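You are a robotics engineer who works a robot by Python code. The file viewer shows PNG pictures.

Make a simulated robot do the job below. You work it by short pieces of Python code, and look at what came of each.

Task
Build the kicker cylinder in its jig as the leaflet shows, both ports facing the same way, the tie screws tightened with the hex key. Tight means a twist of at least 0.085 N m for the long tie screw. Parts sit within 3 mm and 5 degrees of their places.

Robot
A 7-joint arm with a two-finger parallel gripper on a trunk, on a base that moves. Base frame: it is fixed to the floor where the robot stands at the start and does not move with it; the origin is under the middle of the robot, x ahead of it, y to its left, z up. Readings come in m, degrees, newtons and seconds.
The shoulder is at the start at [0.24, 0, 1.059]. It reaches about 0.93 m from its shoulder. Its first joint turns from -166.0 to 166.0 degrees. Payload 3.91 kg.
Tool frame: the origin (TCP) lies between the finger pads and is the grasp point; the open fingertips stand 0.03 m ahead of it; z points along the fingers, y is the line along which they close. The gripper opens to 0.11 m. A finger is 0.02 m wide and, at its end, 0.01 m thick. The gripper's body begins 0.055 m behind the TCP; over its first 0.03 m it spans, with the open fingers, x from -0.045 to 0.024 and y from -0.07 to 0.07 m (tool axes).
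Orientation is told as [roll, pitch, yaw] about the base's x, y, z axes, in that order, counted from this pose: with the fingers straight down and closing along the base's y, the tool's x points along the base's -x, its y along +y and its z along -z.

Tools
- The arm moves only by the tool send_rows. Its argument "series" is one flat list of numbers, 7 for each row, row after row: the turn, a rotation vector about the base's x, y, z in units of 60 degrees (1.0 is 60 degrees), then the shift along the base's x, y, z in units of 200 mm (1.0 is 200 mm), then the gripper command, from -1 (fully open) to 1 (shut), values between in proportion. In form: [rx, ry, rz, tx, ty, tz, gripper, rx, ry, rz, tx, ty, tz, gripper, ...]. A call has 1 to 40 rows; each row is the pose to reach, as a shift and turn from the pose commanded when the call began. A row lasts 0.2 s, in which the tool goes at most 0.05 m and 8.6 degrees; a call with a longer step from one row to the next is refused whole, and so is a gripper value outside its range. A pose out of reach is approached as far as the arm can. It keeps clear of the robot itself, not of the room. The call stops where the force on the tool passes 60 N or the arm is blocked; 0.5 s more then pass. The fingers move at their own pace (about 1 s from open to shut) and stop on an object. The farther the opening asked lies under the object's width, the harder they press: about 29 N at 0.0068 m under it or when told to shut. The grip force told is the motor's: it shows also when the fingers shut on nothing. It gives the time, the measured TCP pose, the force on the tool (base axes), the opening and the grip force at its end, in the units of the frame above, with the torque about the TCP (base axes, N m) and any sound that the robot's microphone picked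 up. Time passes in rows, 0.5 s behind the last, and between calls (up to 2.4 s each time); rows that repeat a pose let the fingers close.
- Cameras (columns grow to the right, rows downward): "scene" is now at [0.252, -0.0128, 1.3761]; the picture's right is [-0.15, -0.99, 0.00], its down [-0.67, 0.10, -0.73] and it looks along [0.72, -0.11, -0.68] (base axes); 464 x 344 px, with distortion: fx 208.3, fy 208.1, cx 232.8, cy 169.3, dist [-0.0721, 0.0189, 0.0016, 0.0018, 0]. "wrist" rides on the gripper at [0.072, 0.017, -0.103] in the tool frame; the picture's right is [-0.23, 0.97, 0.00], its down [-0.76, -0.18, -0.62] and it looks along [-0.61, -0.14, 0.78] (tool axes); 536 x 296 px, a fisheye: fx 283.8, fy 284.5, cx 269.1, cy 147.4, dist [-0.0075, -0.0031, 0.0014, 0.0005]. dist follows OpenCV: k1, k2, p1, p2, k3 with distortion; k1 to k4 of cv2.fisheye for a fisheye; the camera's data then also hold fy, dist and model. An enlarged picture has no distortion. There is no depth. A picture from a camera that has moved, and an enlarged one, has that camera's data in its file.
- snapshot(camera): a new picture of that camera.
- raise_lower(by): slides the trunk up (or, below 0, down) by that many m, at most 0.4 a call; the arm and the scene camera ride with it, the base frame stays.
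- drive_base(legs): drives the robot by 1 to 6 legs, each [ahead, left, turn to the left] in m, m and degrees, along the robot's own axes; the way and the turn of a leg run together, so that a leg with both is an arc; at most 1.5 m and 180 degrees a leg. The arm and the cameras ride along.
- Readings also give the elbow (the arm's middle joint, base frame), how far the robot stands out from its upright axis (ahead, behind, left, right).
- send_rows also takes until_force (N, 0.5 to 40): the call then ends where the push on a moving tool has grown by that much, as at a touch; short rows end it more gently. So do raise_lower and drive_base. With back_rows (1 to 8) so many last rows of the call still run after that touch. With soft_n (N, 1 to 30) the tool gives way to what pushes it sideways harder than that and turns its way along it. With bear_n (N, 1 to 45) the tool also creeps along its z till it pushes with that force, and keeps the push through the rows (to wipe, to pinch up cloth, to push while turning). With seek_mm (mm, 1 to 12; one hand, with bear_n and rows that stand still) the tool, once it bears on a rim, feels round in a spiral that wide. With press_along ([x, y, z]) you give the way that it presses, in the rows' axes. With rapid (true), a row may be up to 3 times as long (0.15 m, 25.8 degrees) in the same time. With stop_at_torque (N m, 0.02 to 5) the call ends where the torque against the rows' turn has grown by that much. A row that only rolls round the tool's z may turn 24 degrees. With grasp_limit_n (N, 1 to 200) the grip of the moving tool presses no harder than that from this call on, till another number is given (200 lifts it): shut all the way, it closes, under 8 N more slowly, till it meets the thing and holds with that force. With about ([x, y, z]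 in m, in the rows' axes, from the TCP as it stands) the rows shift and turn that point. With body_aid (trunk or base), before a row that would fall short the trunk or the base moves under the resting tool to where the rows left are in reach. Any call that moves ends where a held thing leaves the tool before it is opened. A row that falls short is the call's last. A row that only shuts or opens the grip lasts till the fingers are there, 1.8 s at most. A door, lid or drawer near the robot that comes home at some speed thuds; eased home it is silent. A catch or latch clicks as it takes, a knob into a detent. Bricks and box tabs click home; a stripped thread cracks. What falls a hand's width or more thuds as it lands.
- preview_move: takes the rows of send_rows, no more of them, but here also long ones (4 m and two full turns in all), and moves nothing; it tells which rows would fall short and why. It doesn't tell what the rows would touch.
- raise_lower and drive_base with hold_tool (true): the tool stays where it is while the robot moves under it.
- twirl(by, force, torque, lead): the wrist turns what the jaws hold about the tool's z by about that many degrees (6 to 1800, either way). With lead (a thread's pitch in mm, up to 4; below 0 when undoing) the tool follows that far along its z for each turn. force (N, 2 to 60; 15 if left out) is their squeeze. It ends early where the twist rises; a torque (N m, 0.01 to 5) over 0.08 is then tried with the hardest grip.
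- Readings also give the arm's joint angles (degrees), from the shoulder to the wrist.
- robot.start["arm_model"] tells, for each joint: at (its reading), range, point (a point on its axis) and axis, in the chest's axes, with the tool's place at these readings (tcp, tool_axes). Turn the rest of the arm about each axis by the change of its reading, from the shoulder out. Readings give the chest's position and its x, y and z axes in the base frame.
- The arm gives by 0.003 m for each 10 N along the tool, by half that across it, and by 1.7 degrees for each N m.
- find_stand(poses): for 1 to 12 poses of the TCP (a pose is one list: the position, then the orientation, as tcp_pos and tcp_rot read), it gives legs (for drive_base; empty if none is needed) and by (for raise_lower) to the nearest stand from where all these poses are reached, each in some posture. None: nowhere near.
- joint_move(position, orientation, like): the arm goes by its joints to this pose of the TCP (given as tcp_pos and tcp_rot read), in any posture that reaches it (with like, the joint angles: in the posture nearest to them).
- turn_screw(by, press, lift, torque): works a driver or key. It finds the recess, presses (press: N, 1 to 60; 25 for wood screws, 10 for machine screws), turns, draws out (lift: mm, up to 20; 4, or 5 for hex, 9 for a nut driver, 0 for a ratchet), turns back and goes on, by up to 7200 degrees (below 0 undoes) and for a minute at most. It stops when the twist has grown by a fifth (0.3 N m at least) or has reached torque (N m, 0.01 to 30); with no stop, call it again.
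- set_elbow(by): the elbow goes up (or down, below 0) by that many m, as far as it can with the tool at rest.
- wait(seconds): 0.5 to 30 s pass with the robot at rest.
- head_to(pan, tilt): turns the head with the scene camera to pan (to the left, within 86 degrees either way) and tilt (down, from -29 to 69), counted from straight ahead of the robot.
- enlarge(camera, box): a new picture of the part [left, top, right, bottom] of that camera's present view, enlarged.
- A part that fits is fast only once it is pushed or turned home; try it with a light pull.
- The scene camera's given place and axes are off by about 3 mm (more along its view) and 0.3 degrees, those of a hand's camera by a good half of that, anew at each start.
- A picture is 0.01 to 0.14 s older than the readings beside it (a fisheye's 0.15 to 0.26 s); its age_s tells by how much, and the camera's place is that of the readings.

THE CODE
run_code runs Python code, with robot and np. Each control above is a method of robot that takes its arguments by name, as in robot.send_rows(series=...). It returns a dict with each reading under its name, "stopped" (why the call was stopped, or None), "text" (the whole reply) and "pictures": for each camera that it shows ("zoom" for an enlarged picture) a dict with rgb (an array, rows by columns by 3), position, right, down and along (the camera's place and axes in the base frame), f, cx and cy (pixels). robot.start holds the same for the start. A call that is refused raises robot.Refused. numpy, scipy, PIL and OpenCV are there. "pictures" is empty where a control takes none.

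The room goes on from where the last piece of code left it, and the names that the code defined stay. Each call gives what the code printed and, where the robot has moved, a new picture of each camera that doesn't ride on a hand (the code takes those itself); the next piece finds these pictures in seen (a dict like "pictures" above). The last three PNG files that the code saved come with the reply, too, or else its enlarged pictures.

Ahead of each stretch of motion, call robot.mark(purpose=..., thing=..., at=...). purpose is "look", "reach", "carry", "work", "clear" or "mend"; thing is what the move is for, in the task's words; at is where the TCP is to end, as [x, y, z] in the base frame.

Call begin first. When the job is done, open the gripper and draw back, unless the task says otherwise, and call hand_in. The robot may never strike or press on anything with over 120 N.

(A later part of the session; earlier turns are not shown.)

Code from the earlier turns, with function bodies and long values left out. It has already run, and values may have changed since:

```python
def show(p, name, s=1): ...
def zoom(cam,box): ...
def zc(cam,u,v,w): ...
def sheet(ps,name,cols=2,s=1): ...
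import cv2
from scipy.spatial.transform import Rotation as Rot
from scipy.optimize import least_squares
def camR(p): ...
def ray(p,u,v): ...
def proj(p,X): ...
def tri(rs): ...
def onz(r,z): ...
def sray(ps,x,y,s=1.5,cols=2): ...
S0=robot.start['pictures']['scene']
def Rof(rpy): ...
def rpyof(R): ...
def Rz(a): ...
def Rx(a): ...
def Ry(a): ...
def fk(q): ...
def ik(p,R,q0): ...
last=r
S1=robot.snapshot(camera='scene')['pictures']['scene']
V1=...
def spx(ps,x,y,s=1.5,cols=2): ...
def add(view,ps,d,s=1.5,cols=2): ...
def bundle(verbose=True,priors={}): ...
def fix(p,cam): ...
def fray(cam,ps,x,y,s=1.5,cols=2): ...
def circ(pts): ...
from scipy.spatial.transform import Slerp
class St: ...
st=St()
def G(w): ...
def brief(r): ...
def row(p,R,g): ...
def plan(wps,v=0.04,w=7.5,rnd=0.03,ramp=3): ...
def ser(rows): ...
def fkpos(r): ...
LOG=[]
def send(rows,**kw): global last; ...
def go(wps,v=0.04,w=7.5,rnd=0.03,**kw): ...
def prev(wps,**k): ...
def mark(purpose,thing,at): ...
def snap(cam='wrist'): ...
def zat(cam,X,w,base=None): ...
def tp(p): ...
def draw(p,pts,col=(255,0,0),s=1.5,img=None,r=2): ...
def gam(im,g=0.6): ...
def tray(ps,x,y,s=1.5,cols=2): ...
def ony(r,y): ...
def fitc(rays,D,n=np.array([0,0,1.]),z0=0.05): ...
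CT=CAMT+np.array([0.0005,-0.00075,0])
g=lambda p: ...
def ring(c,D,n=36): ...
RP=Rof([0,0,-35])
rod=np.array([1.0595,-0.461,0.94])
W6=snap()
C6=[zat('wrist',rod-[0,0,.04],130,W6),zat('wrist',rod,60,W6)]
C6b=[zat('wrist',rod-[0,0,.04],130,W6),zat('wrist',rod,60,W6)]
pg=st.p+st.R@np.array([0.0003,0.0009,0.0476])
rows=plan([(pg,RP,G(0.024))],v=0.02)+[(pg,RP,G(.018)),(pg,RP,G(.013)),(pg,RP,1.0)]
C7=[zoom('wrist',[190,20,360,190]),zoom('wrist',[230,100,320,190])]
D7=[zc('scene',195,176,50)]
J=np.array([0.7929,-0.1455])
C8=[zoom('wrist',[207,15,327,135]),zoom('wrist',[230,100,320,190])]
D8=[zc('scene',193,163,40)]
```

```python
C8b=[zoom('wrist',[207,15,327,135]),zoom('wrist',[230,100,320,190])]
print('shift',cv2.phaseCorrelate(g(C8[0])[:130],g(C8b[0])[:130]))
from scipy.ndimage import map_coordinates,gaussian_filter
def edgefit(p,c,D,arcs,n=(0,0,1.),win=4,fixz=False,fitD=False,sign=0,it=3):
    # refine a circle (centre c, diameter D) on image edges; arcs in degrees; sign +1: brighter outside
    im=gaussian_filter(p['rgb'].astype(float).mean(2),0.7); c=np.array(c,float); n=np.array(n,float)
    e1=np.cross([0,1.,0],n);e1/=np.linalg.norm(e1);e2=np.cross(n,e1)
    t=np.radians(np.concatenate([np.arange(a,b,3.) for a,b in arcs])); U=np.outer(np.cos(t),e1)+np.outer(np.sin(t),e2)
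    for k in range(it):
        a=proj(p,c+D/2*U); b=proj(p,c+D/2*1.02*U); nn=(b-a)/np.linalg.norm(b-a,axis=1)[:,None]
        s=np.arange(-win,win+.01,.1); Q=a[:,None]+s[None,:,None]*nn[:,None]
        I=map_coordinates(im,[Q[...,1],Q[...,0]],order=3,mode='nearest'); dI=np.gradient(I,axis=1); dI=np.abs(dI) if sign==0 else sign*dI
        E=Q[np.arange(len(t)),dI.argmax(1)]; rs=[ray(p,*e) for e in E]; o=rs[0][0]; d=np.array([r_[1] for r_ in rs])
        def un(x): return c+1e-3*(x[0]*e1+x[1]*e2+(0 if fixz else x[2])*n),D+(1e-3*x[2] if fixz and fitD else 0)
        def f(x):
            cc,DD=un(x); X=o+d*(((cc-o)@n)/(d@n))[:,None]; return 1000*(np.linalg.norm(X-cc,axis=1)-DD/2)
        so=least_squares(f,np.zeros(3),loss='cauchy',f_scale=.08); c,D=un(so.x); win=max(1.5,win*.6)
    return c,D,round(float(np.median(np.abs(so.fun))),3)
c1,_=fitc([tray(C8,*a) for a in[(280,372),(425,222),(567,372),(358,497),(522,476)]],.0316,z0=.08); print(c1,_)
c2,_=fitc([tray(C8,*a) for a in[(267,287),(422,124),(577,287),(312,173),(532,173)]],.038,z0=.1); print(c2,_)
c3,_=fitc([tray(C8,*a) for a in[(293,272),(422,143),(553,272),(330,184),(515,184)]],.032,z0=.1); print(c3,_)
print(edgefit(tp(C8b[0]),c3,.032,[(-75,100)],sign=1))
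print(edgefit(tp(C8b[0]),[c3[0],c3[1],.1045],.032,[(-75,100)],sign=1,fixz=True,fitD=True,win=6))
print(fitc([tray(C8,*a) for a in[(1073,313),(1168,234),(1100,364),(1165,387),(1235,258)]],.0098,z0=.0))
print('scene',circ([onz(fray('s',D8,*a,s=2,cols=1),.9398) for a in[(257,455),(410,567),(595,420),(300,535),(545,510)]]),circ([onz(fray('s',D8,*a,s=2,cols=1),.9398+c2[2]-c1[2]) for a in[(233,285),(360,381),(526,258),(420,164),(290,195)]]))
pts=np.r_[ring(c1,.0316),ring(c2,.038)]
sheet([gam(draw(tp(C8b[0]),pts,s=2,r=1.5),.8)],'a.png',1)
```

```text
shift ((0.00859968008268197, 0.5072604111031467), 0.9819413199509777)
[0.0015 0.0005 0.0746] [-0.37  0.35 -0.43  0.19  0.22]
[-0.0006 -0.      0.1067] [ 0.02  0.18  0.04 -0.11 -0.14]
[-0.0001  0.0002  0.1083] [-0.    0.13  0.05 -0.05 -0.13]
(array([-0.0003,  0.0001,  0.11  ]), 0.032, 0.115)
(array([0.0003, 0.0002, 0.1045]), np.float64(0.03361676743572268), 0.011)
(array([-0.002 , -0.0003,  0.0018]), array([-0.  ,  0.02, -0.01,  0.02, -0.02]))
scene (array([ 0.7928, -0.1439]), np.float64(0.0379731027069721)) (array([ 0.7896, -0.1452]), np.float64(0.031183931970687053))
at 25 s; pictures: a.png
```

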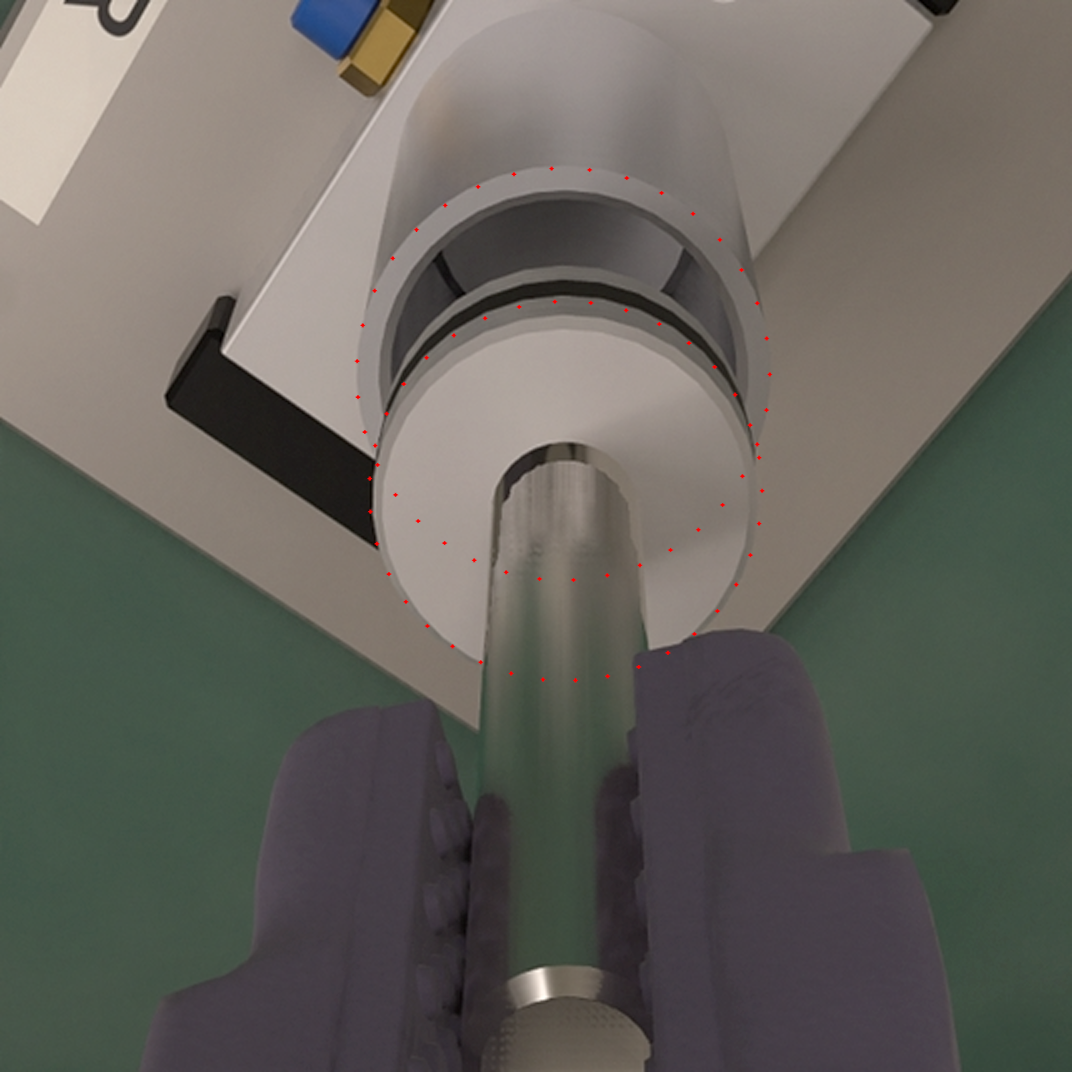

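```python
cp,Dp=circ([onz(tray(C8,*a),.078) for a in[(425,246),(288,375),(561,375)]]); print(cp,Dp)
cb=onz(tray(C8,425,199),.0895); print(cb, np.linalg.norm(cb[:2]-cp))
off=np.r_[np.array([.0003,.0002])-cp,0]; print(off)
assert np.linalg.norm(off)<.002
p0=st.p.copy(); pt=p0+st.R@off
JC=p0+st.R@np.array([.0003,.0002,.1045]); print('tube top, command coords',JC)
mark('carry','piston with rod',pt-[0,0,.069])
rows=[(pt-[0,0,d],RP,1.0) for d in [.005,.010,.013,.016,.019,.023]+list(np.arange(.028,.064,.005))+[.066,.068,.070,.072,.074]]
r=send(rows,until_force=10)
```

```text
[-0.0008  0.0001] 0.02995827828782012
[0.015  0.0038 0.0895] 0.016233288554645224
[0.0011 0.0001 0.    ]
tube top, command coords [ 0.7928 -0.1452  0.9395]
stopped: stopped in row 19: the force on the tool changed by as much as was asked; the commanded pose now lies on the row's line, as far along as the tool got | time_s: 30.1 | tcp_pos: [0.7938, -0.1469, 0.9733] | tcp_rot: [0.0, -0.2, -35.0] | wrist_force: [0.1, -0.8, 1.1] | ft_torque: [-0.02, -0.02, 0.02] | gripper_width: 0.0114 | grasp_force: 29.2 | joint angles: [34.5, 106.4, -77.8, 126.1, -69.8, 90.1, -51.3] {"joints allow a turn about the tool's z of": [230.0, -120.0], 'stopped in row 19': "the force on the tool changed by as much as was asked; the commanded pose now lies on the row's line, as far along as the tool got"}
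  (command re-read from the measured pose)
at 30 s; pictures: scene
```

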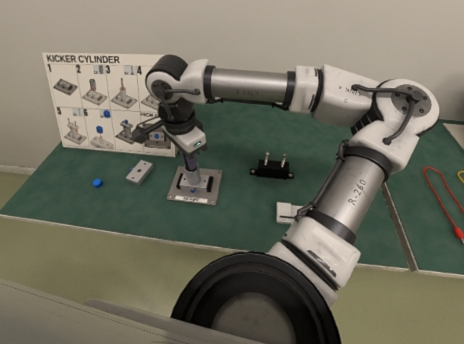

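```python
print('leaflet top',tri([ray(fix(S0,'s'),191,80),ray(fix(S1,'s'),172.5,55.5)]),'foot',tri([ray(fix(S0,'s'),216,159.5),ray(fix(S1,'s'),175.5,157)]))
st.p=np.array([pt[0],pt[1],0.9738]); p0=st.p.copy()
cap=np.array([0.7948,0.0352,0.871]); RC=Rof([0,0,-99.2])
mark('clear','piston with rod',p0+[0,0,.05])
send([(p0,RP,G(.035))])
wp=[(p0+[0,0,.065],RP,G(.05)),([cap[0]-.005,cap[1]-.06,1.03],Rof([0,0,-85]),G(.1)),([cap[0],cap[1],0.975],RC),([cap[0],cap[1],0.93],RC)]
prev(wp)
mark('reach','top cap',[cap[0],cap[1],.887])
r=go(wp)
```

```text
leaflet top (array([1.1337, 0.0258, 1.0738]), [3.96, 3.96]) foot (array([ 0.8854, -0.0412,  0.8503]), [0.87, 0.87])
stopped: None | time_s: 30.8 | tcp_pos: [0.7938, -0.1469, 0.9734] | tcp_rot: [0.0, -0.2, -35.0] | wrist_force: [0.1, -0.5, 0.7] | ft_torque: [0.02, -0.03, 0.04] | gripper_width: 0.0351 | grasp_force: 0.1 | joint angles: [34.5, 106.4, -77.8, 126.1, -69.8, 90.1, -51.3] {'mean force': [-0.03, -0.04, -0.07], "joints allow a turn about the tool's z of": [230.0, -120.0]}
  meas-cmd mm [ 1.8 -2.1 -0.4] fk-cmd [ 0.4 -0.2 -0.4]
14 every row is in reach
stopped: None | time_s: 34.0 | tcp_pos: [0.7959, 0.0348, 0.928] | tcp_rot: [-0.1, -0.3, -99.2] | wrist_force: [1.2, 0.0, 0.2] | ft_torque: [-0.01, 0.01, 0.0] | gripper_width: 0.0999 | grasp_force: 0.1 | joint angles: [3.2, 104.4, -90.0, 103.9, -75.9, 86.7, 19.9] {"joints allow a turn about the tool's z of": [160.0, -190.0]}
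  meas-cmd mm [ 1.1 -0.4 -2. ] fk-cmd [ 1.3  0.7 -1.8]
at 34 s; pictures: scene
```

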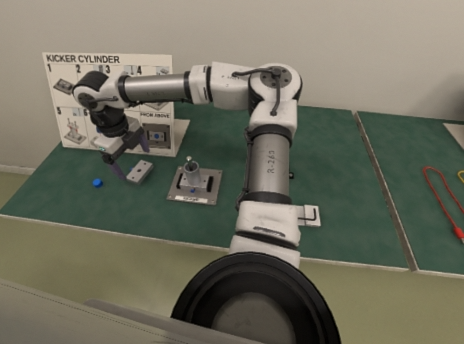

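```python
W9=snap(); C9=[zat('wrist',cap,190,W9)]; sheet(C9,'b.png',1,2)
D9=[zc('scene',194,172,60)]; sheet(D9,'a.png',1,2)
```

```text
at 34 s; pictures: b.png, a.png
```

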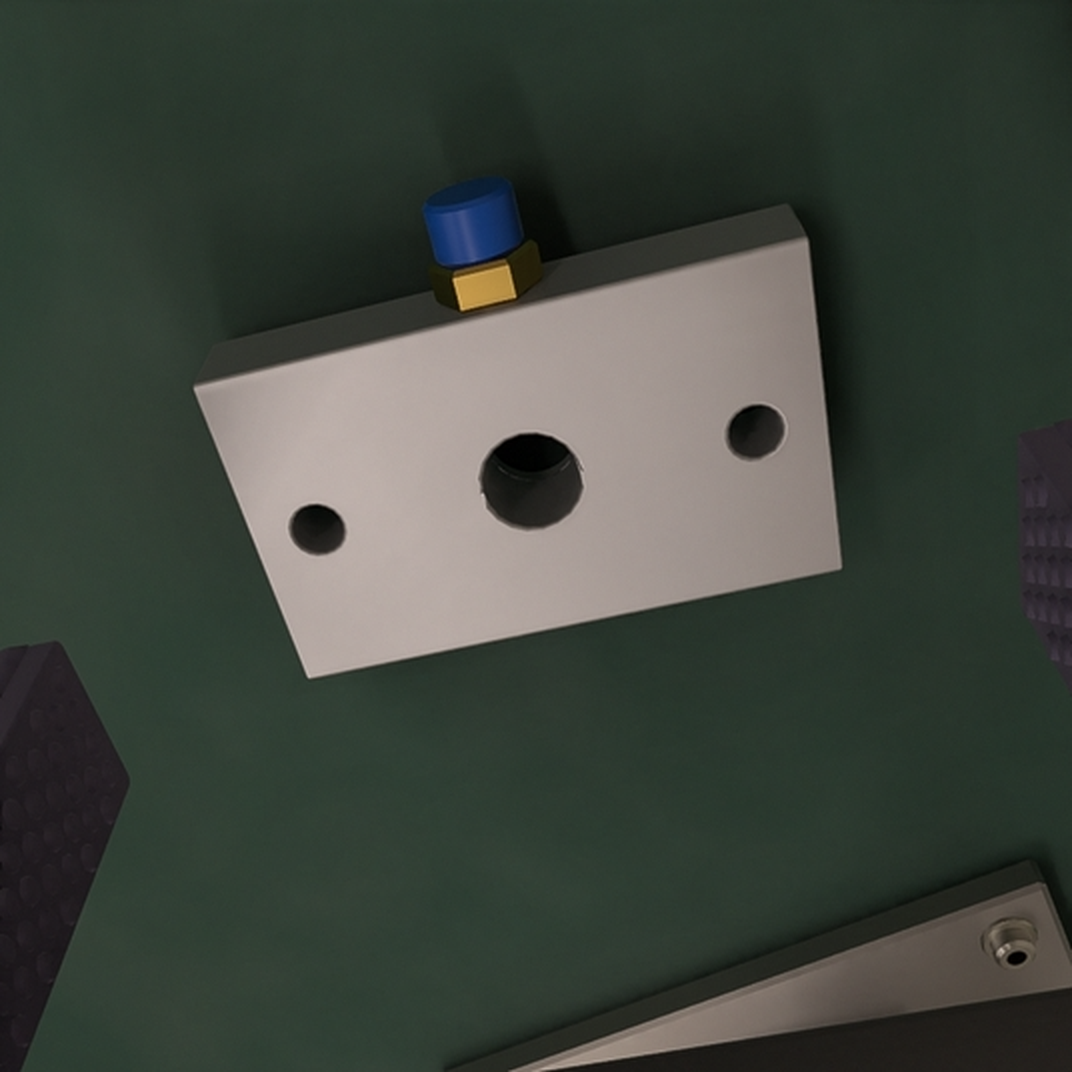

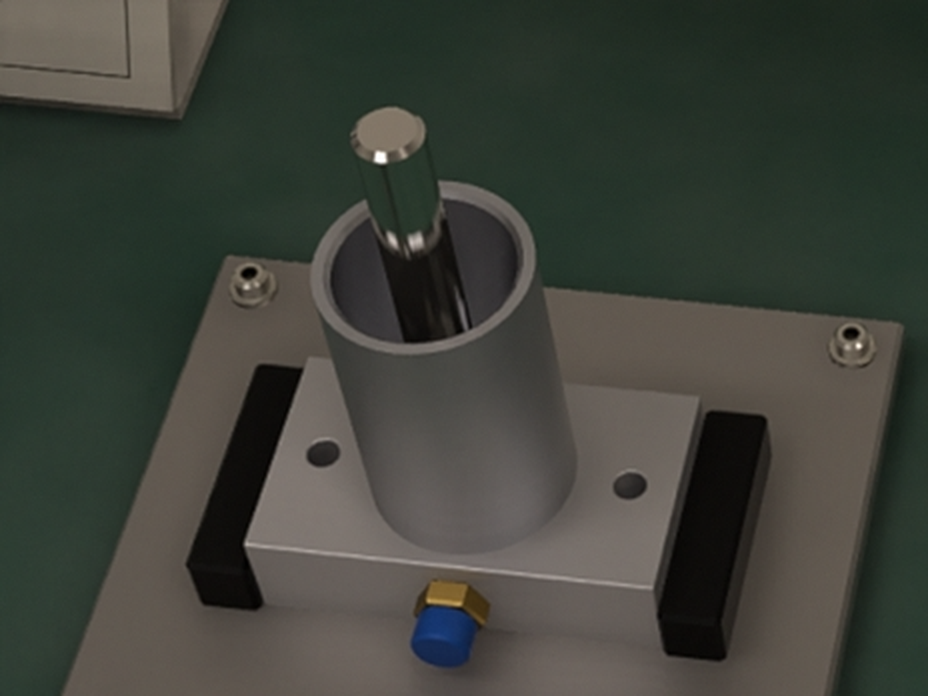

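```python
def two(ps,a,b,L=0.0578,s=1.5,cols=2):
    ra,rb=tray(ps,*a,s=s,cols=cols),tray(ps,*b,s=s,cols=cols)
    z=CT[2]+(0.05-CT[2])*L/np.linalg.norm(onz(ra,.05)-onz(rb,.05)); A,B=onz(ra,z),onz(rb,z)
    return (A+B)/2,np.degrees(np.arctan2(B[0]-A[0],B[1]-A[1]))
c,ang=two(C9,(317.5,529),(755.5,432),s=2,cols=1); print(c,ang,onz(tray(C9,532,481,s=2,cols=1),c[2]))
print([onz(tray(C9,*a,s=2,cols=1),c[2]) for a in[(193,386),(808,236),(842,569),(309,679)]])
def onx(r,x):
    o,d=r; return o+d*(x-o[0])/d[0]
xe=onz(tray(C9,808,236,s=2,cols=1),c[2])[0]; print('thick',onx(tray(C9,789,204,s=2,cols=1),xe)-c)
assert np.linalg.norm(c[:2])<.005 and abs(ang)<2
pg=st.p+st.R@(c-[0,0,0.0145]); RC=Rz(ang)@RC
mark('reach','top cap',pg)
rows=plan([(pg,RC,G(0.088))],v=0.02)+[(pg,RC,G(.082)),(pg,RC,G(.077)),(pg,RC,1.0)]
r=send(rows)
```

```text
[-0.0007 -0.0004  0.0652] 0.04722946255603155 [-0.0006 -0.0003  0.0652]
[array([ 0.0209, -0.0381,  0.0652]), array([0.0213, 0.0374, 0.0652]), array([-0.0223,  0.0374,  0.0652]), array([-0.0224, -0.0379,  0.0652])]
thick [0.0219 0.0377 0.014 ]
stopped: None | time_s: 36.8 | tcp_pos: [0.7954, 0.0341, 0.8803] | tcp_rot: [0.1, -0.1, -99.1] | wrist_force: [-0.1, -0.3, 5.6] | ft_torque: [-0.05, 0.03, -0.02] | gripper_width: 0.0758 | grasp_force: 29.1 | joint angles: [3.0, 101.1, -94.5, 105.4, -80.4, 82.8, 21.0] {'mean force': [0.86, -0.4, 5.52], "joints allow a turn about the tool's z of": [160.0, -190.0]}
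  meas-cmd mm [ 1.1 -0.5  1. ] fk-cmd [ 1.1 -0.  -0.1]
at 37 s; pictures: scene
```

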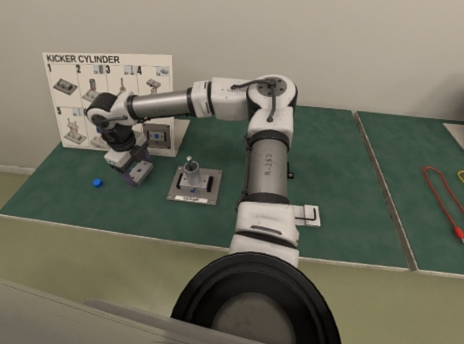

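```python
C10=[zoom('wrist',[160,45,370,255])]; sheet(C10,'b.png',1,2)
```

```text
at 37 s; pictures: b.png
```

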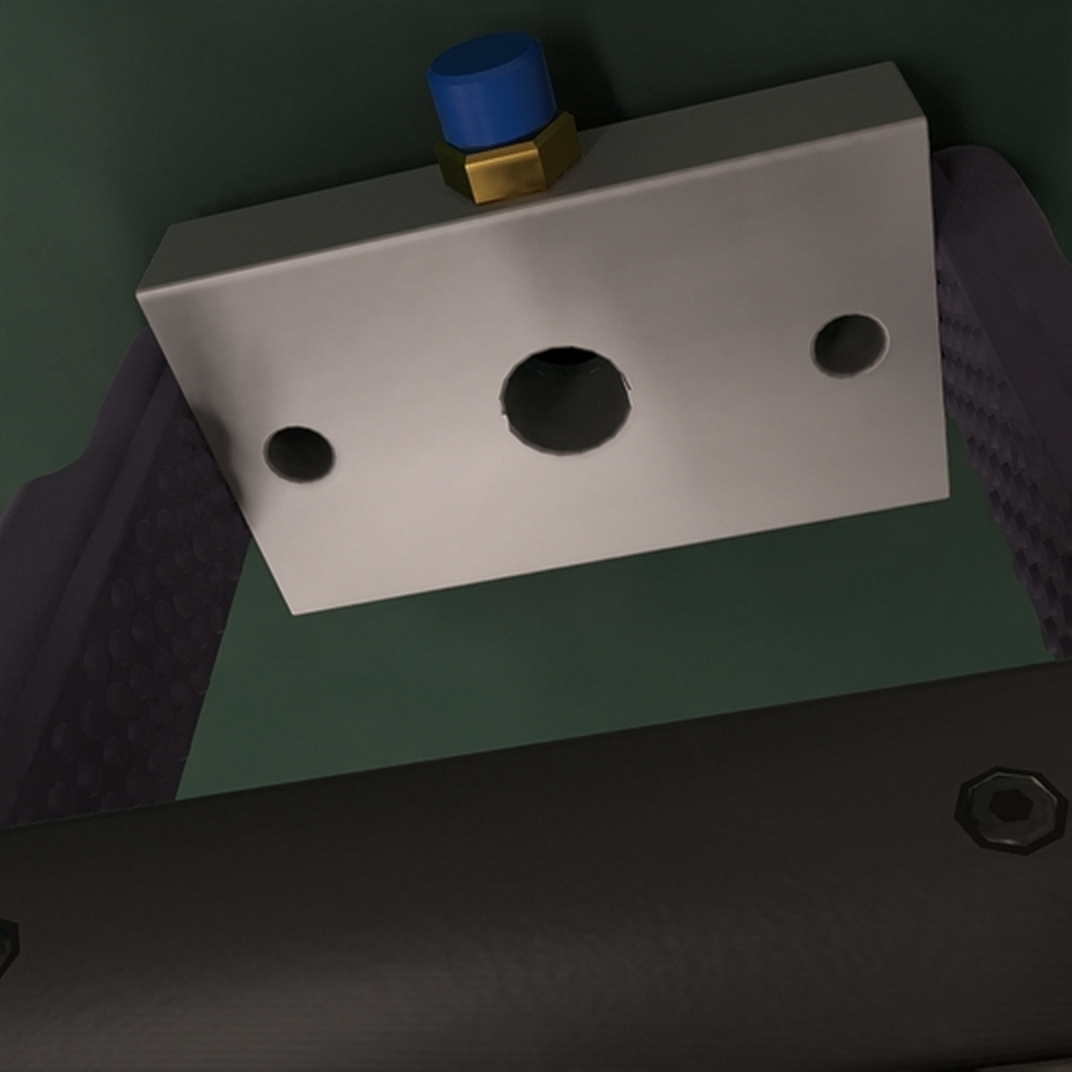

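```python
c,ang=two(C10,(299.5,454),(850,346),s=2,cols=1); print(c,ang,onz(tray(C10,566,400,s=2,cols=1),c[2]))
def pnp(ps,pix,obj,x0,s=2,cols=1):
    rs=[tray(ps,*a,s=s,cols=cols) for a in pix]; D=np.array([r_[1] for r_ in rs]); obj=np.array(obj)
    def f(x):
        q=Rot.from_rotvec(x[3:]).apply(obj)+x[:3]-CT; return (1000*(q/np.linalg.norm(q,axis=1)[:,None]-D)).ravel()
    so=least_squares(f,np.r_[x0,0,0,0]); return so.x[:3],np.degrees(so.x[3:]),np.abs(so.fun).max()
CAPO=[[.02175,-.03775,0],[.02175,.03775,0],[-.02175,.03775,0],[-.02175,-.03775,0],[0,-.0289,0],[0,.0289,0]]
print(pnp(C10,[(136,294),(927,116),(949,497),(294,615),(299.5,454),(850,346)],CAPO,c))
print(pnp(C9,[(193,386),(808,236),(842,569),(309,679),(317.5,529),(755.5,432)],CAPO,c))
print(C9[0]['position'],C10[0]['position'],[(p['f'],p['cx'],p['cy']) for p in C9+C10])
print(LOG[-2][1]['text']);print(last['text'])
D10=[zc('scene',139,170,44)]; sheet(D10+[V1['cap']],'a.png',2,1.5)
```

```text
[0.0003 0.0002 0.0092] 0.010599104923831863 [0.0005 0.0002 0.0092]
(array([0.0002, 0.0002, 0.0095]), array([ 0.166 ,  0.0649, -0.0927]), np.float64(1.0556752230124755))
(array([-0.0007, -0.0004,  0.0654]), array([-0.1669,  0.1807, -0.1996]), np.float64(0.48888085944337467))
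[0.8236 0.105  1.0318] [0.8244 0.1034 0.9834] [(693.2, 264.1, 420.9), (653.4, 279.4, 260.4)]
time_s: 34.0
tcp_pos: [0.7959, 0.0348, 0.928]
tcp_rot: [-0.1, -0.3, -99.2]
wrist_force: [1.2, 0.0, 0.2]
ft_torque: [-0.01, 0.01, 0.0]
gripper_width: 0.0999
grasp_force: 0.1
joint angles: [3.2, 104.4, -90.0, 103.9, -75.9, 86.7, 19.9]
elbow: [0.8299, -0.3231, 1.1453]
joints allow a turn about the tool's z of: [160.0, -190.0]
trunk travel left (down, up): [-0.573, 0.109]
robot x, y, heading: [0.2427, -0.3417, 0.6]
stands out: [0.655, 0.34, 0.472, 0.34]
chest position: [0.38, -0.343, 1.0566]
chest axes: [[1.0, 0.0083, 0.0], [-0.0083, 1.0, 0.0], [0.0, 0.0, 1.0]]
head pan, tilt: [12.0, 52.0]
time_s: 36.8
tcp_pos: [0.7954, 0.0341, 0.8803]
tcp_rot: [0.1, -0.1, -99.1]
wrist_force: [-0.1, -0.3, 5.6]
mean force: [0.86, -0.4, 5.52]
ft_torque: [-0.05, 0.03, -0.02]
gripper_width: 0.0758
grasp_force: 29.1
joint angles: [3.0, 101.1, -94.5, 105.4, -80.4, 82.8, 21.0]
elbow: [0.8349, -0.3282, 1.1269]
joints allow a turn about the tool's z of: [160.0, -190.0]
trunk travel left (down, up): [-0.573, 0.109]
robot x, y, heading: [0.2427, -0.3417, 0.6]
stands out: [0.658, 0.34, 0.471, 0.34]
chest position: [0.3798, -0.3432, 1.0567]
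chest axes: [[1.0, 0.0083, 0.0003], [-0.0083, 1.0, 0.0002], [-0.0003, -0.0003, 1.0]]
head pan, tilt: [12.0, 52.0]
at 37 s; pictures: a.png
```

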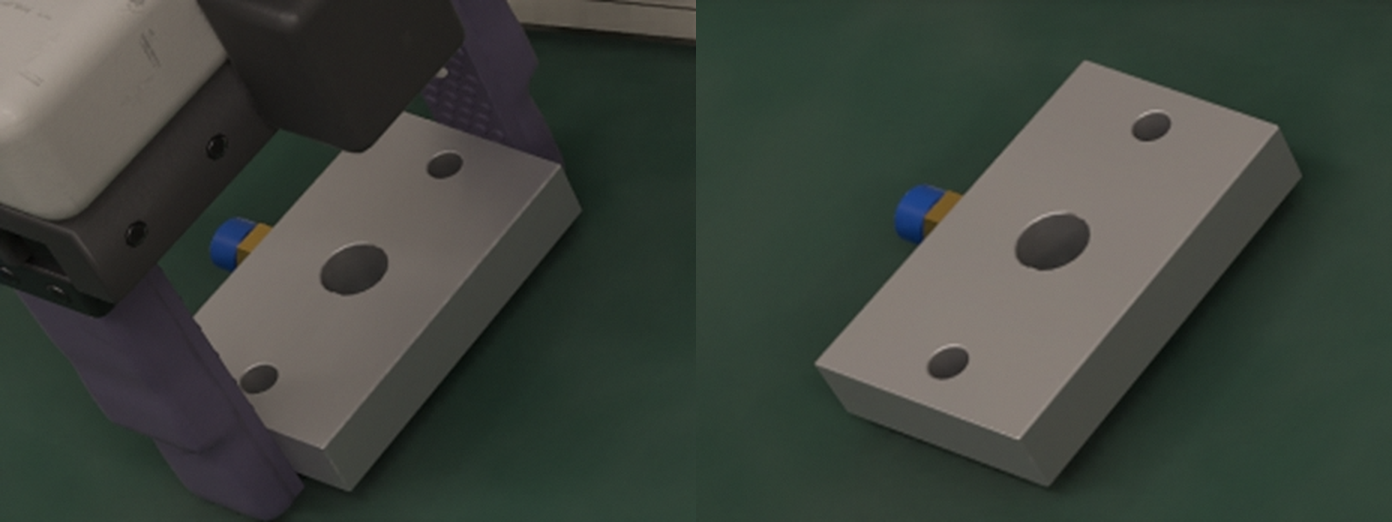

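```python
def plan(wps,v=0.04,w=7.5,rnd=0.03,tail=(.66,.35,.12,.02)):
    ps=[st.p];Rs=[st.R];gs=[st.g]
    for wp in wps:
        ps.append(np.array(wp[0],float)); Rs.append(wp[1] if len(wp)>1 and wp[1] is not None else Rs[-1]); gs.append(wp[2] if len(wp)>2 and wp[2] is not None else gs[-1])
    T=[0]
    for i in range(1,len(ps)):
        T.append(T[-1]+max(np.linalg.norm(ps[i]-ps[i-1])/v,np.degrees(Rot.from_matrix(Rs[i]@Rs[i-1].T).magnitude())/w,1e-3))
    T=np.array(T);ps=np.array(ps);sl=Slerp(T,Rot.from_matrix(Rs))
    lin=lambda t:np.array([np.interp(t,T,ps[:,k]) for k in range(3)])
    def pos(t):
        for i in range(1,len(T)-1):
            h=min(rnd/v,(T[i]-T[i-1])/2,(T[i+1]-T[i])/2)
            if abs(t-T[i])<h:
                s=(t-T[i]+h)/(2*h); return (1-s)**2*lin(T[i]-h)+2*s*(1-s)*ps[i]+s*s*lin(T[i]+h)
        return lin(t)
    n=1; up=(.35,.7); tl=tail[::-1]
    while True:
        sp=np.array([min(up[k] if k<len(up) else 1,tl[n-1-k] if n-1-k<len(tl) else 1) for k in range(n)])
        if sp.sum()>=T[-1]-1e-9: break
        n+=1
    ts=np.minimum(np.cumsum(sp)/sp.sum()*T[-1],T[-1])
    return [(pos(t),sl(t).as_matrix(),float(np.interp(t,T,gs))) for t in ts]
print('tube',circ([onz(fray('s',D9,*a,s=2,cols=1),.9398) for a in[(310,277),(412,355),(537,255),(450,181),(340,215)]]),'rod',onz(fray('s',D9,389,129,s=2,cols=1),.9726))
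YAW=5.3; RD=Rof([0,0,YAW]); J=np.array([0.7928,-0.1453]); p0=st.p.copy()
wp=[(p0+[0,0,.06],),([p0[0]-.003,p0[1]-.04,1.035],Rof([0,0,-65])),([J[0],J[1]+.003,1.035],RD),([*J,1.009],RD)]
prev(wp)
mark('carry','top cap',[*J,0.963])
r=go(wp)
C11=[zoom('wrist',[185,0,345,160]),zoom('wrist',[160,45,370,255])]; sheet(C11,'b.png',2,1.5)
D11=[zc('scene',194,172,60)]; sheet(D11,'a.png',1,2)
```

```text
tube (array([ 0.7925, -0.1439]), np.float64(0.03829879430153667)) rod [ 0.7942 -0.1428  0.9726]
20 every row is in reach
stopped: None | time_s: 41.1 | tcp_pos: [0.7936, -0.1463, 1.0079] | tcp_rot: [0.2, -0.2, 5.2] | wrist_force: [0.5, -0.1, -1.2] | ft_torque: [0.0, 0.0, 0.01] | gripper_width: 0.0758 | grasp_force: 28.7 | joint angles: [33.2, 102.6, -70.8, 124.1, -68.9, 98.1, -90.2] {"joints allow a turn about the tool's z of": [270.0, -80.0]}
  meas-cmd mm [ 0.8 -1.  -1.1] fk-cmd [ 0.9 -1.2 -0.4]
at 41 s; pictures: scene, b.png, a.png
```

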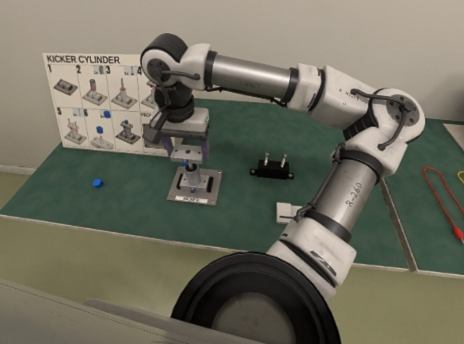

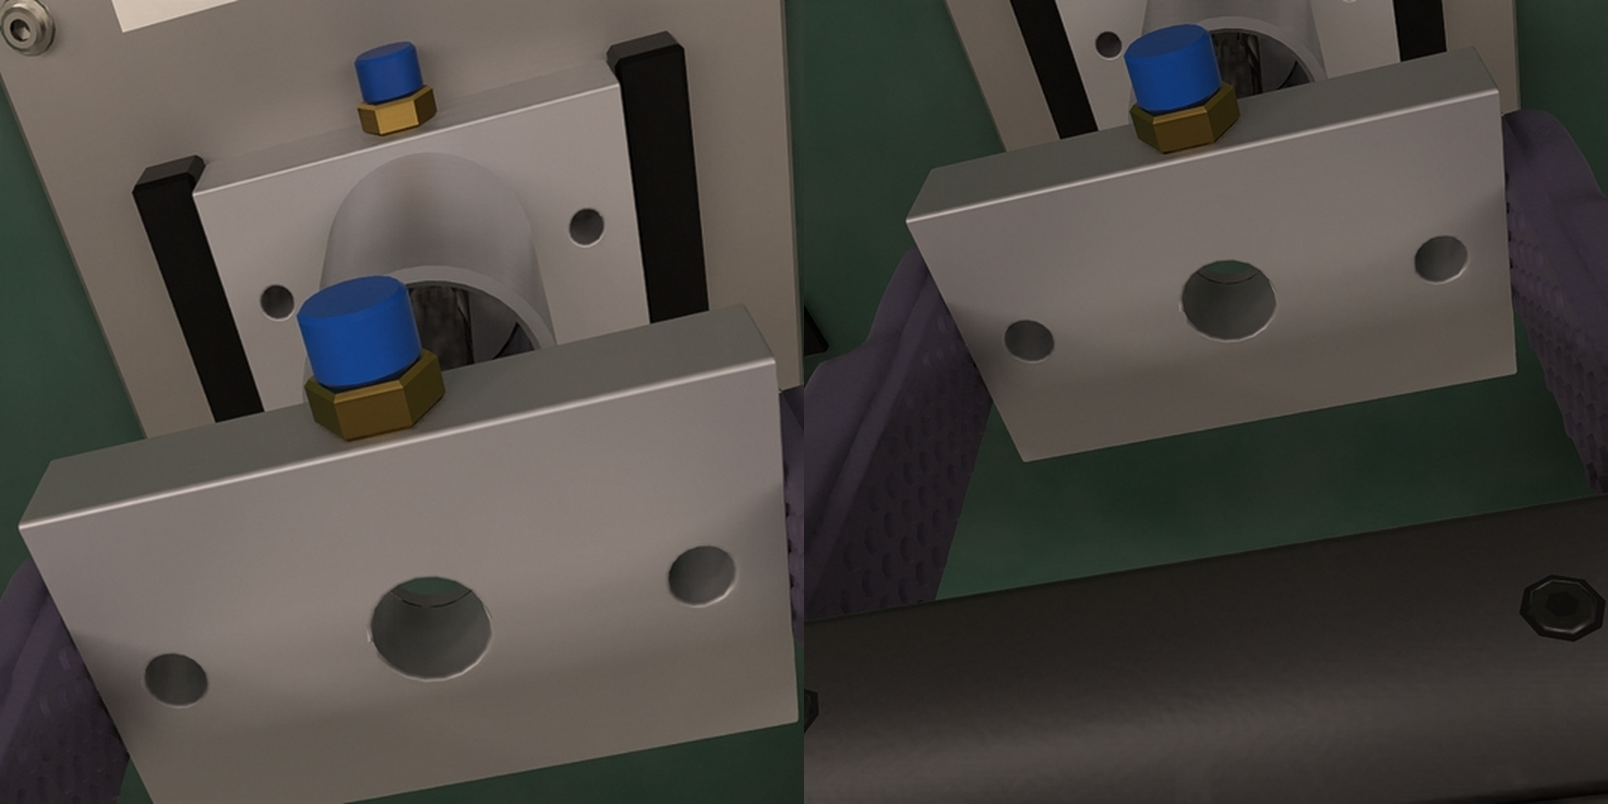

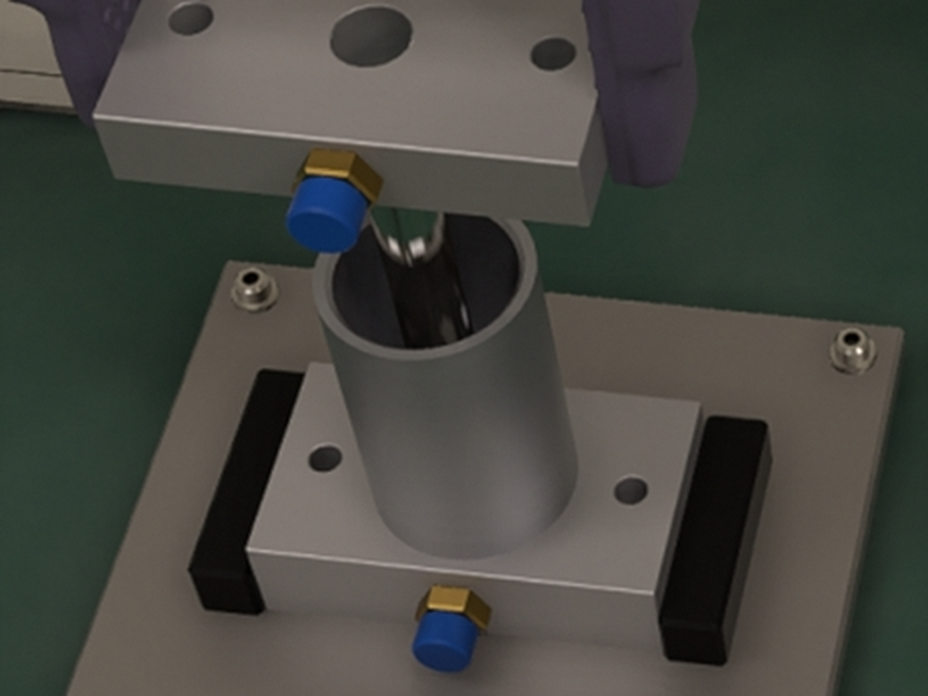

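```python
cb,ab=two(C11,(277.5,302),(587,227)); print('base',cb,ab)
print('base corners',two(C11,(193,194),(620,84),L=.0755))
cc,ac=two(C11,(176.5,680),(702,576)); print('cap',cc,ac, two(C11,(18,527),(776,360),L=.0755))
print('tube top',circ([onz(tray(C11,*a),cb[2]-.06) for a in[(430,265),(385,273),(500,286),(540,322),(555,346),(303,385)]]))
print('tube foot',circ([onz(tray(C11,*a),cb[2]) for a in[(428,152),(360,180),(500,184),(332,228),(528,230)]]))
print('rod x0', onx(tray(C11,471,330),0))
zc_=.9398+cb[2]-.06-cc[2]
print('scene',circ([onz(fray('s',D11,*a,s=2,cols=1),.9398) for a in[(312,281),(414,360),(538,259),(510,325),(340,337)]]),onz(fray('s',D11,371.5,36,s=2,cols=1),zc_),[onz(fray('s',D11,*a,s=2,cols=1),z) for a,z in[((191,18),zc_),((553,53.5),zc_),((325,457.5),.8798),((631,490),.8798)]])
```

```text
base [0.0001 0.0005 0.1292] 0.2120555581447721
base corners (array([0.0216, 0.0004, 0.1295]), np.float64(0.1961067556140637))
cap [0.0001 0.0002 0.0095] 0.1258087663917193 (array([0.0217, 0.0001, 0.0094]), np.float64(0.10805187209063863))
tube top (array([0.0006, 0.0007]), np.float64(0.03724521688062908))
tube foot (array([0.0008, 0.0005]), np.float64(0.036770773019570366))
rod x0 [0.     0.0071 0.0932]
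scene (array([ 0.7926, -0.1441]), np.float64(0.03826883807891792)) [ 0.7917 -0.1453  0.9995] [array([ 0.7892, -0.1165,  0.9995]), array([ 0.7944, -0.174 ,  0.9995]), array([ 0.79  , -0.1153,  0.8798]), array([ 0.7954, -0.173 ,  0.8798])]
at 41 s; pictures: none, as the robot has not moved
```

```python
p0=st.p.copy(); pt=p0+st.R@np.array([0.0001,0.0004,0]); YAW=5.38; RD=Rof([0,0,YAW])
mark('carry','top cap',pt-[0,0,.046])
rows=[(pt-[0,0,d],RD,1.0) for d in [.002,.004,.006,.008,.011,.015,.020,.025,.030,.035,.038,.040,.042,.044,.046,.048,.050,.052]]
r=send(rows,until_force=10)
C12=[zoom('wrist',[185,0,345,160]),zoom('wrist',[160,45,370,255])]; sheet(C12,'b.png',2,1.5)
D12=[zc('scene',194,172,60)]; sheet(D12,'a.png',1,2)
```

```text
stopped: stopped in row 18: the force on the tool changed by as much as was asked; the commanded pose now lies on the row's line, as far along as the tool got | time_s: 45.1 | tcp_pos: [0.7936, -0.1451, 0.9646] | tcp_rot: [0.2, -0.2, 5.2] | wrist_force: [-0.3, -1.2, 0.6] | ft_torque: [0.01, 0.05, 0.0] | gripper_width: 0.0758 | grasp_force: 28.9 | joint angles: [33.4, 99.7, -76.2, 126.9, -74.2, 94.8, -89.4] {"joints allow a turn about the tool's z of": [270.0, -80.0], 'stopped in row 18': "the force on the tool changed by as much as was asked; the commanded pose now lies on the row's line, as far along as the tool got"}
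  (command re-read from the measured pose)
at 45 s; pictures: scene, b.png, a.png
```

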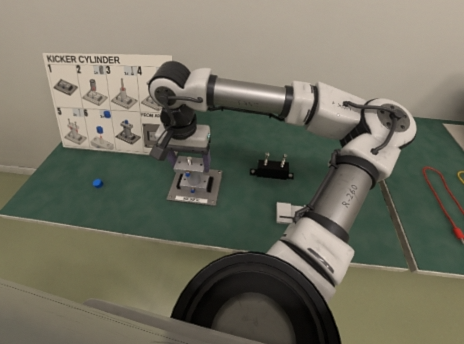

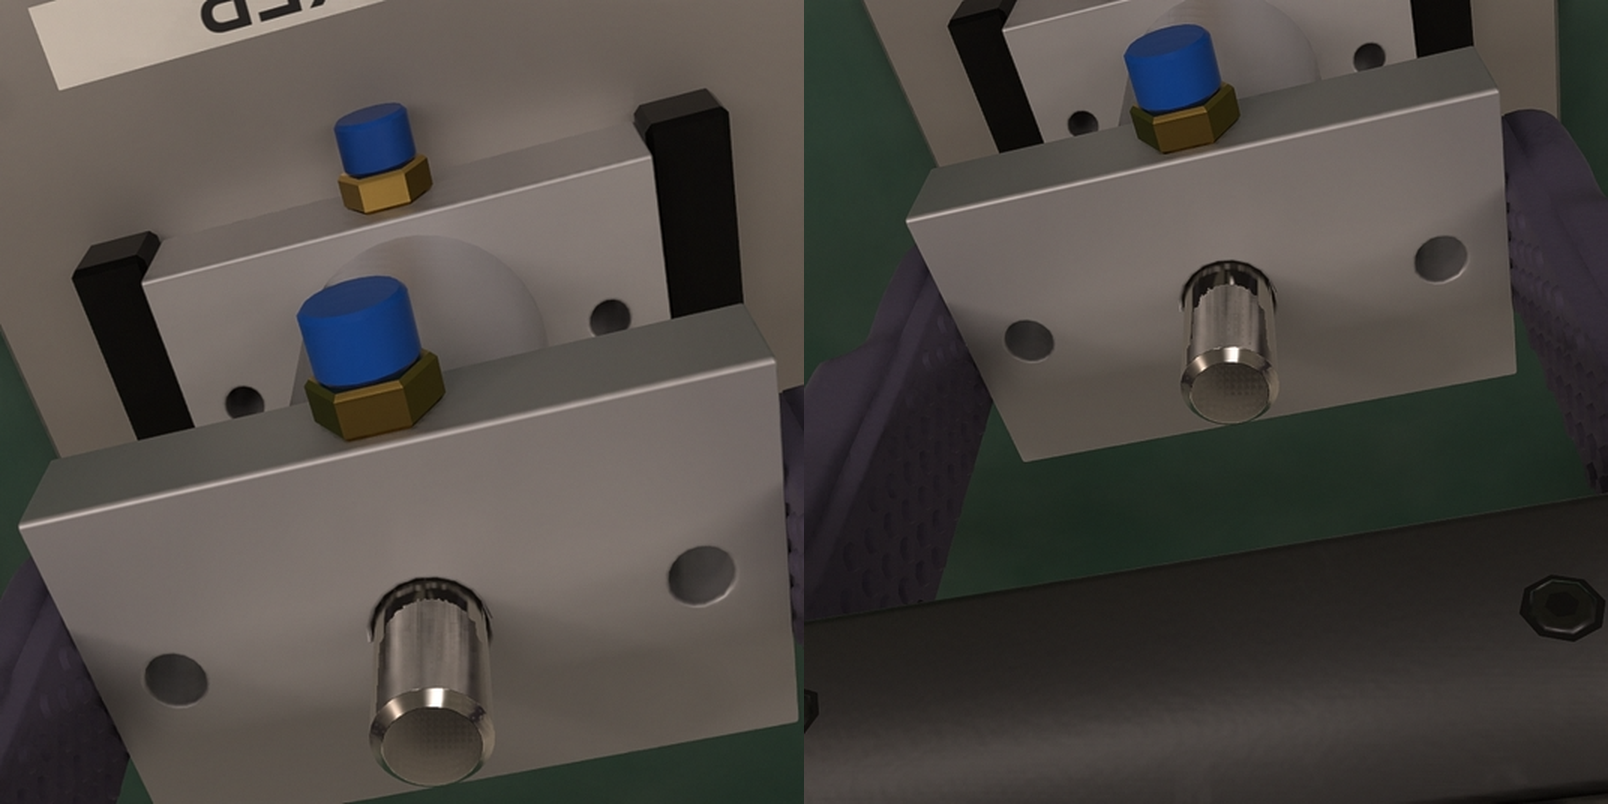

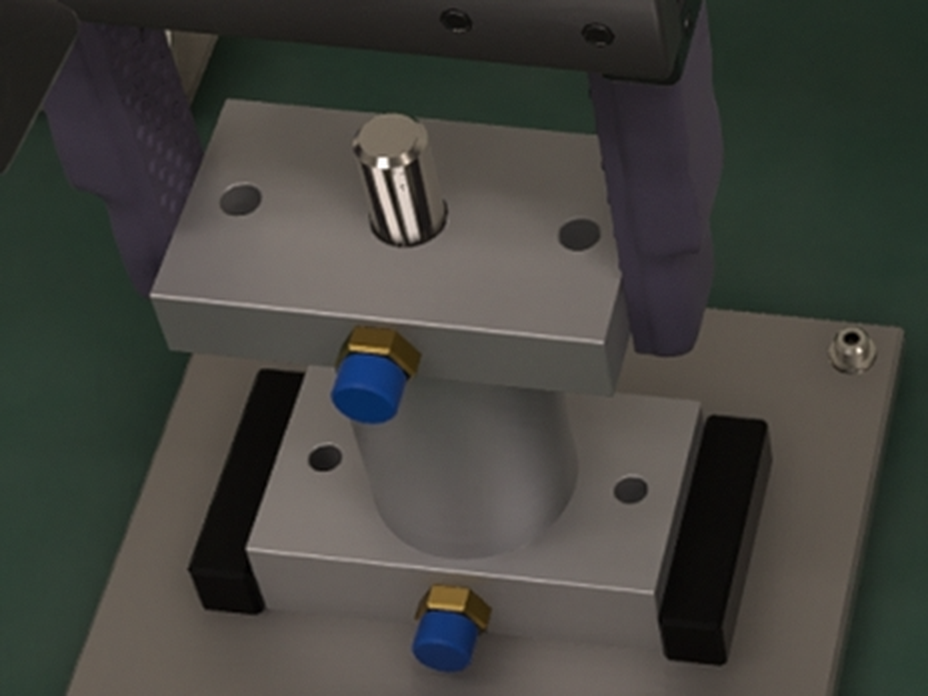

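```python
print('base',two(C12,(245,404),(610.5,319)),two(C12,(142,284),(651,155),L=.0755))
print('cap',two(C12,(176.5,680),(702,576)), two(C12,(18,527),(776,360),L=.0755))
print('cap lower edge',onx(tray(C12,743,303),.0217),onx(tray(C12,52,461),.0217))
print('rod top',fitc([tray(C12,*a) for a in[(369,737),(432,688),(495,735),(432,787)]],.012,z0=0))
for z in(.952,.954,.956,.958): print(z,[onz(fray('s',D12,*a,s=2,cols=1),z) for a in[(240.5,198.5),(579.5,235)]])
print([onz(fray('s',D12,*a,s=2,cols=1),.8798) for a in[(325,457.5),(631,490)]])
print(fkpos(last))
```

```text
base (array([ 0.0001, -0.0006,  0.0841]), np.float64(0.2993617765690838)) (array([ 0.0214, -0.0008,  0.0843]), np.float64(0.45711506361321114))
cap (array([0.0001, 0.0002, 0.0095]), np.float64(0.1258087663917193)) (array([0.0217, 0.0001, 0.0094]), np.float64(0.10805187209063863))
cap lower edge [0.0217 0.0379 0.0248] [ 0.0217 -0.0377  0.0242]
rod top (array([ 0.0003,  0.0002, -0.0097]), array([-0.,  0., -0.,  0.]))
0.952 [array([ 0.7916, -0.1135,  0.952 ]), array([ 0.7965, -0.1717,  0.952 ])]
0.954 [array([ 0.7901, -0.1146,  0.954 ]), array([ 0.795 , -0.1725,  0.954 ])]
0.956 [array([ 0.7886, -0.1156,  0.956 ]), array([ 0.7935, -0.1732,  0.956 ])]
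0.958 [array([ 0.7871, -0.1166,  0.958 ]), array([ 0.7919, -0.174 ,  0.958 ])]
[array([ 0.7899, -0.1154,  0.8798]), array([ 0.7953, -0.1731,  0.8798])]
[ 0.7933 -0.1459  0.9644]
at 45 s; pictures: none, as the robot has not moved
```

```python
st.p=np.array([pt[0],pt[1],0.9645]); p0=st.p.copy()
CAPC=p0+st.R@np.array([.0001,.0002,.0095]); by=st.R[:,1].copy(); HL=CAPC+.0289*by; HR=CAPC-.0289*by; print(CAPC,HL,HR)
mark('clear','top cap',p0+[0,0,.06])
send([(p0,RD,G(.082)),(p0,RD,G(.095))])
RS=Rof([0,0,-84.7]); sL=np.array([.8812,-.3330,.9415]); sR=np.array([.8858,-.3808,.9415])
wp=[(p0+[0,0,.075],RD),([sL[0]-.005,sL[1]+.01,1.03],RS,G(.035)),([sL[0],sL[1],0.988],RS,G(.03))]
prev(wp)
mark('reach','first tie screw',sL+[0,0,.02])
r=go(wp)
W13=snap(); C13=[zat('wrist',sL-[0,0,.02],90,W13),zoom('wrist',[185,40,365,220])]; sheet(C13,'b.png',2,1.5)
D13=[zc('scene',194,172,60),zc('scene',272,163,52)]; sheet(D13,'a.png',2,1.5)
```

```text
[ 0.7925 -0.1447  0.955 ] [ 0.7898 -0.1159  0.955 ] [ 0.7953 -0.1735  0.955 ]
stopped: None | time_s: 46.7 | tcp_pos: [0.7937, -0.1451, 0.9646] | tcp_rot: [0.2, -0.2, 5.2] | wrist_force: [-0.7, 0.6, -0.6] | ft_torque: [0.01, 0.01, -0.01] | gripper_width: 0.0955 | grasp_force: 0.1 | joint angles: [33.3, 99.7, -76.2, 126.8, -74.1, 94.8, -89.4] {'mean force': [0.35, 0.14, -0.04], "joints allow a turn about the tool's z of": [270.0, -80.0]}
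  meas-cmd mm [ 1.  -0.2  0.1] fk-cmd [ 0.6 -0.4  0.1]
19 every row is in reach
stopped: None | time_s: 51.4 | tcp_pos: [0.8816, -0.3332, 0.9861] | tcp_rot: [0.1, -0.1, -84.6] | wrist_force: [-0.8, 0.9, 0.5] | ft_torque: [0.01, -0.02, -0.01] | gripper_width: 0.0297 | grasp_force: 0.1 | joint angles: [62.1, 106.4, -78.1, 119.7, -70.0, 91.8, -35.2] {"joints allow a turn about the tool's z of": [210.0, -140.0]}
  meas-cmd mm [ 0.4 -0.2 -1.9] fk-cmd [ 0.3 -0.1 -1.2]
at 51 s; pictures: scene, b.png, a.png
```

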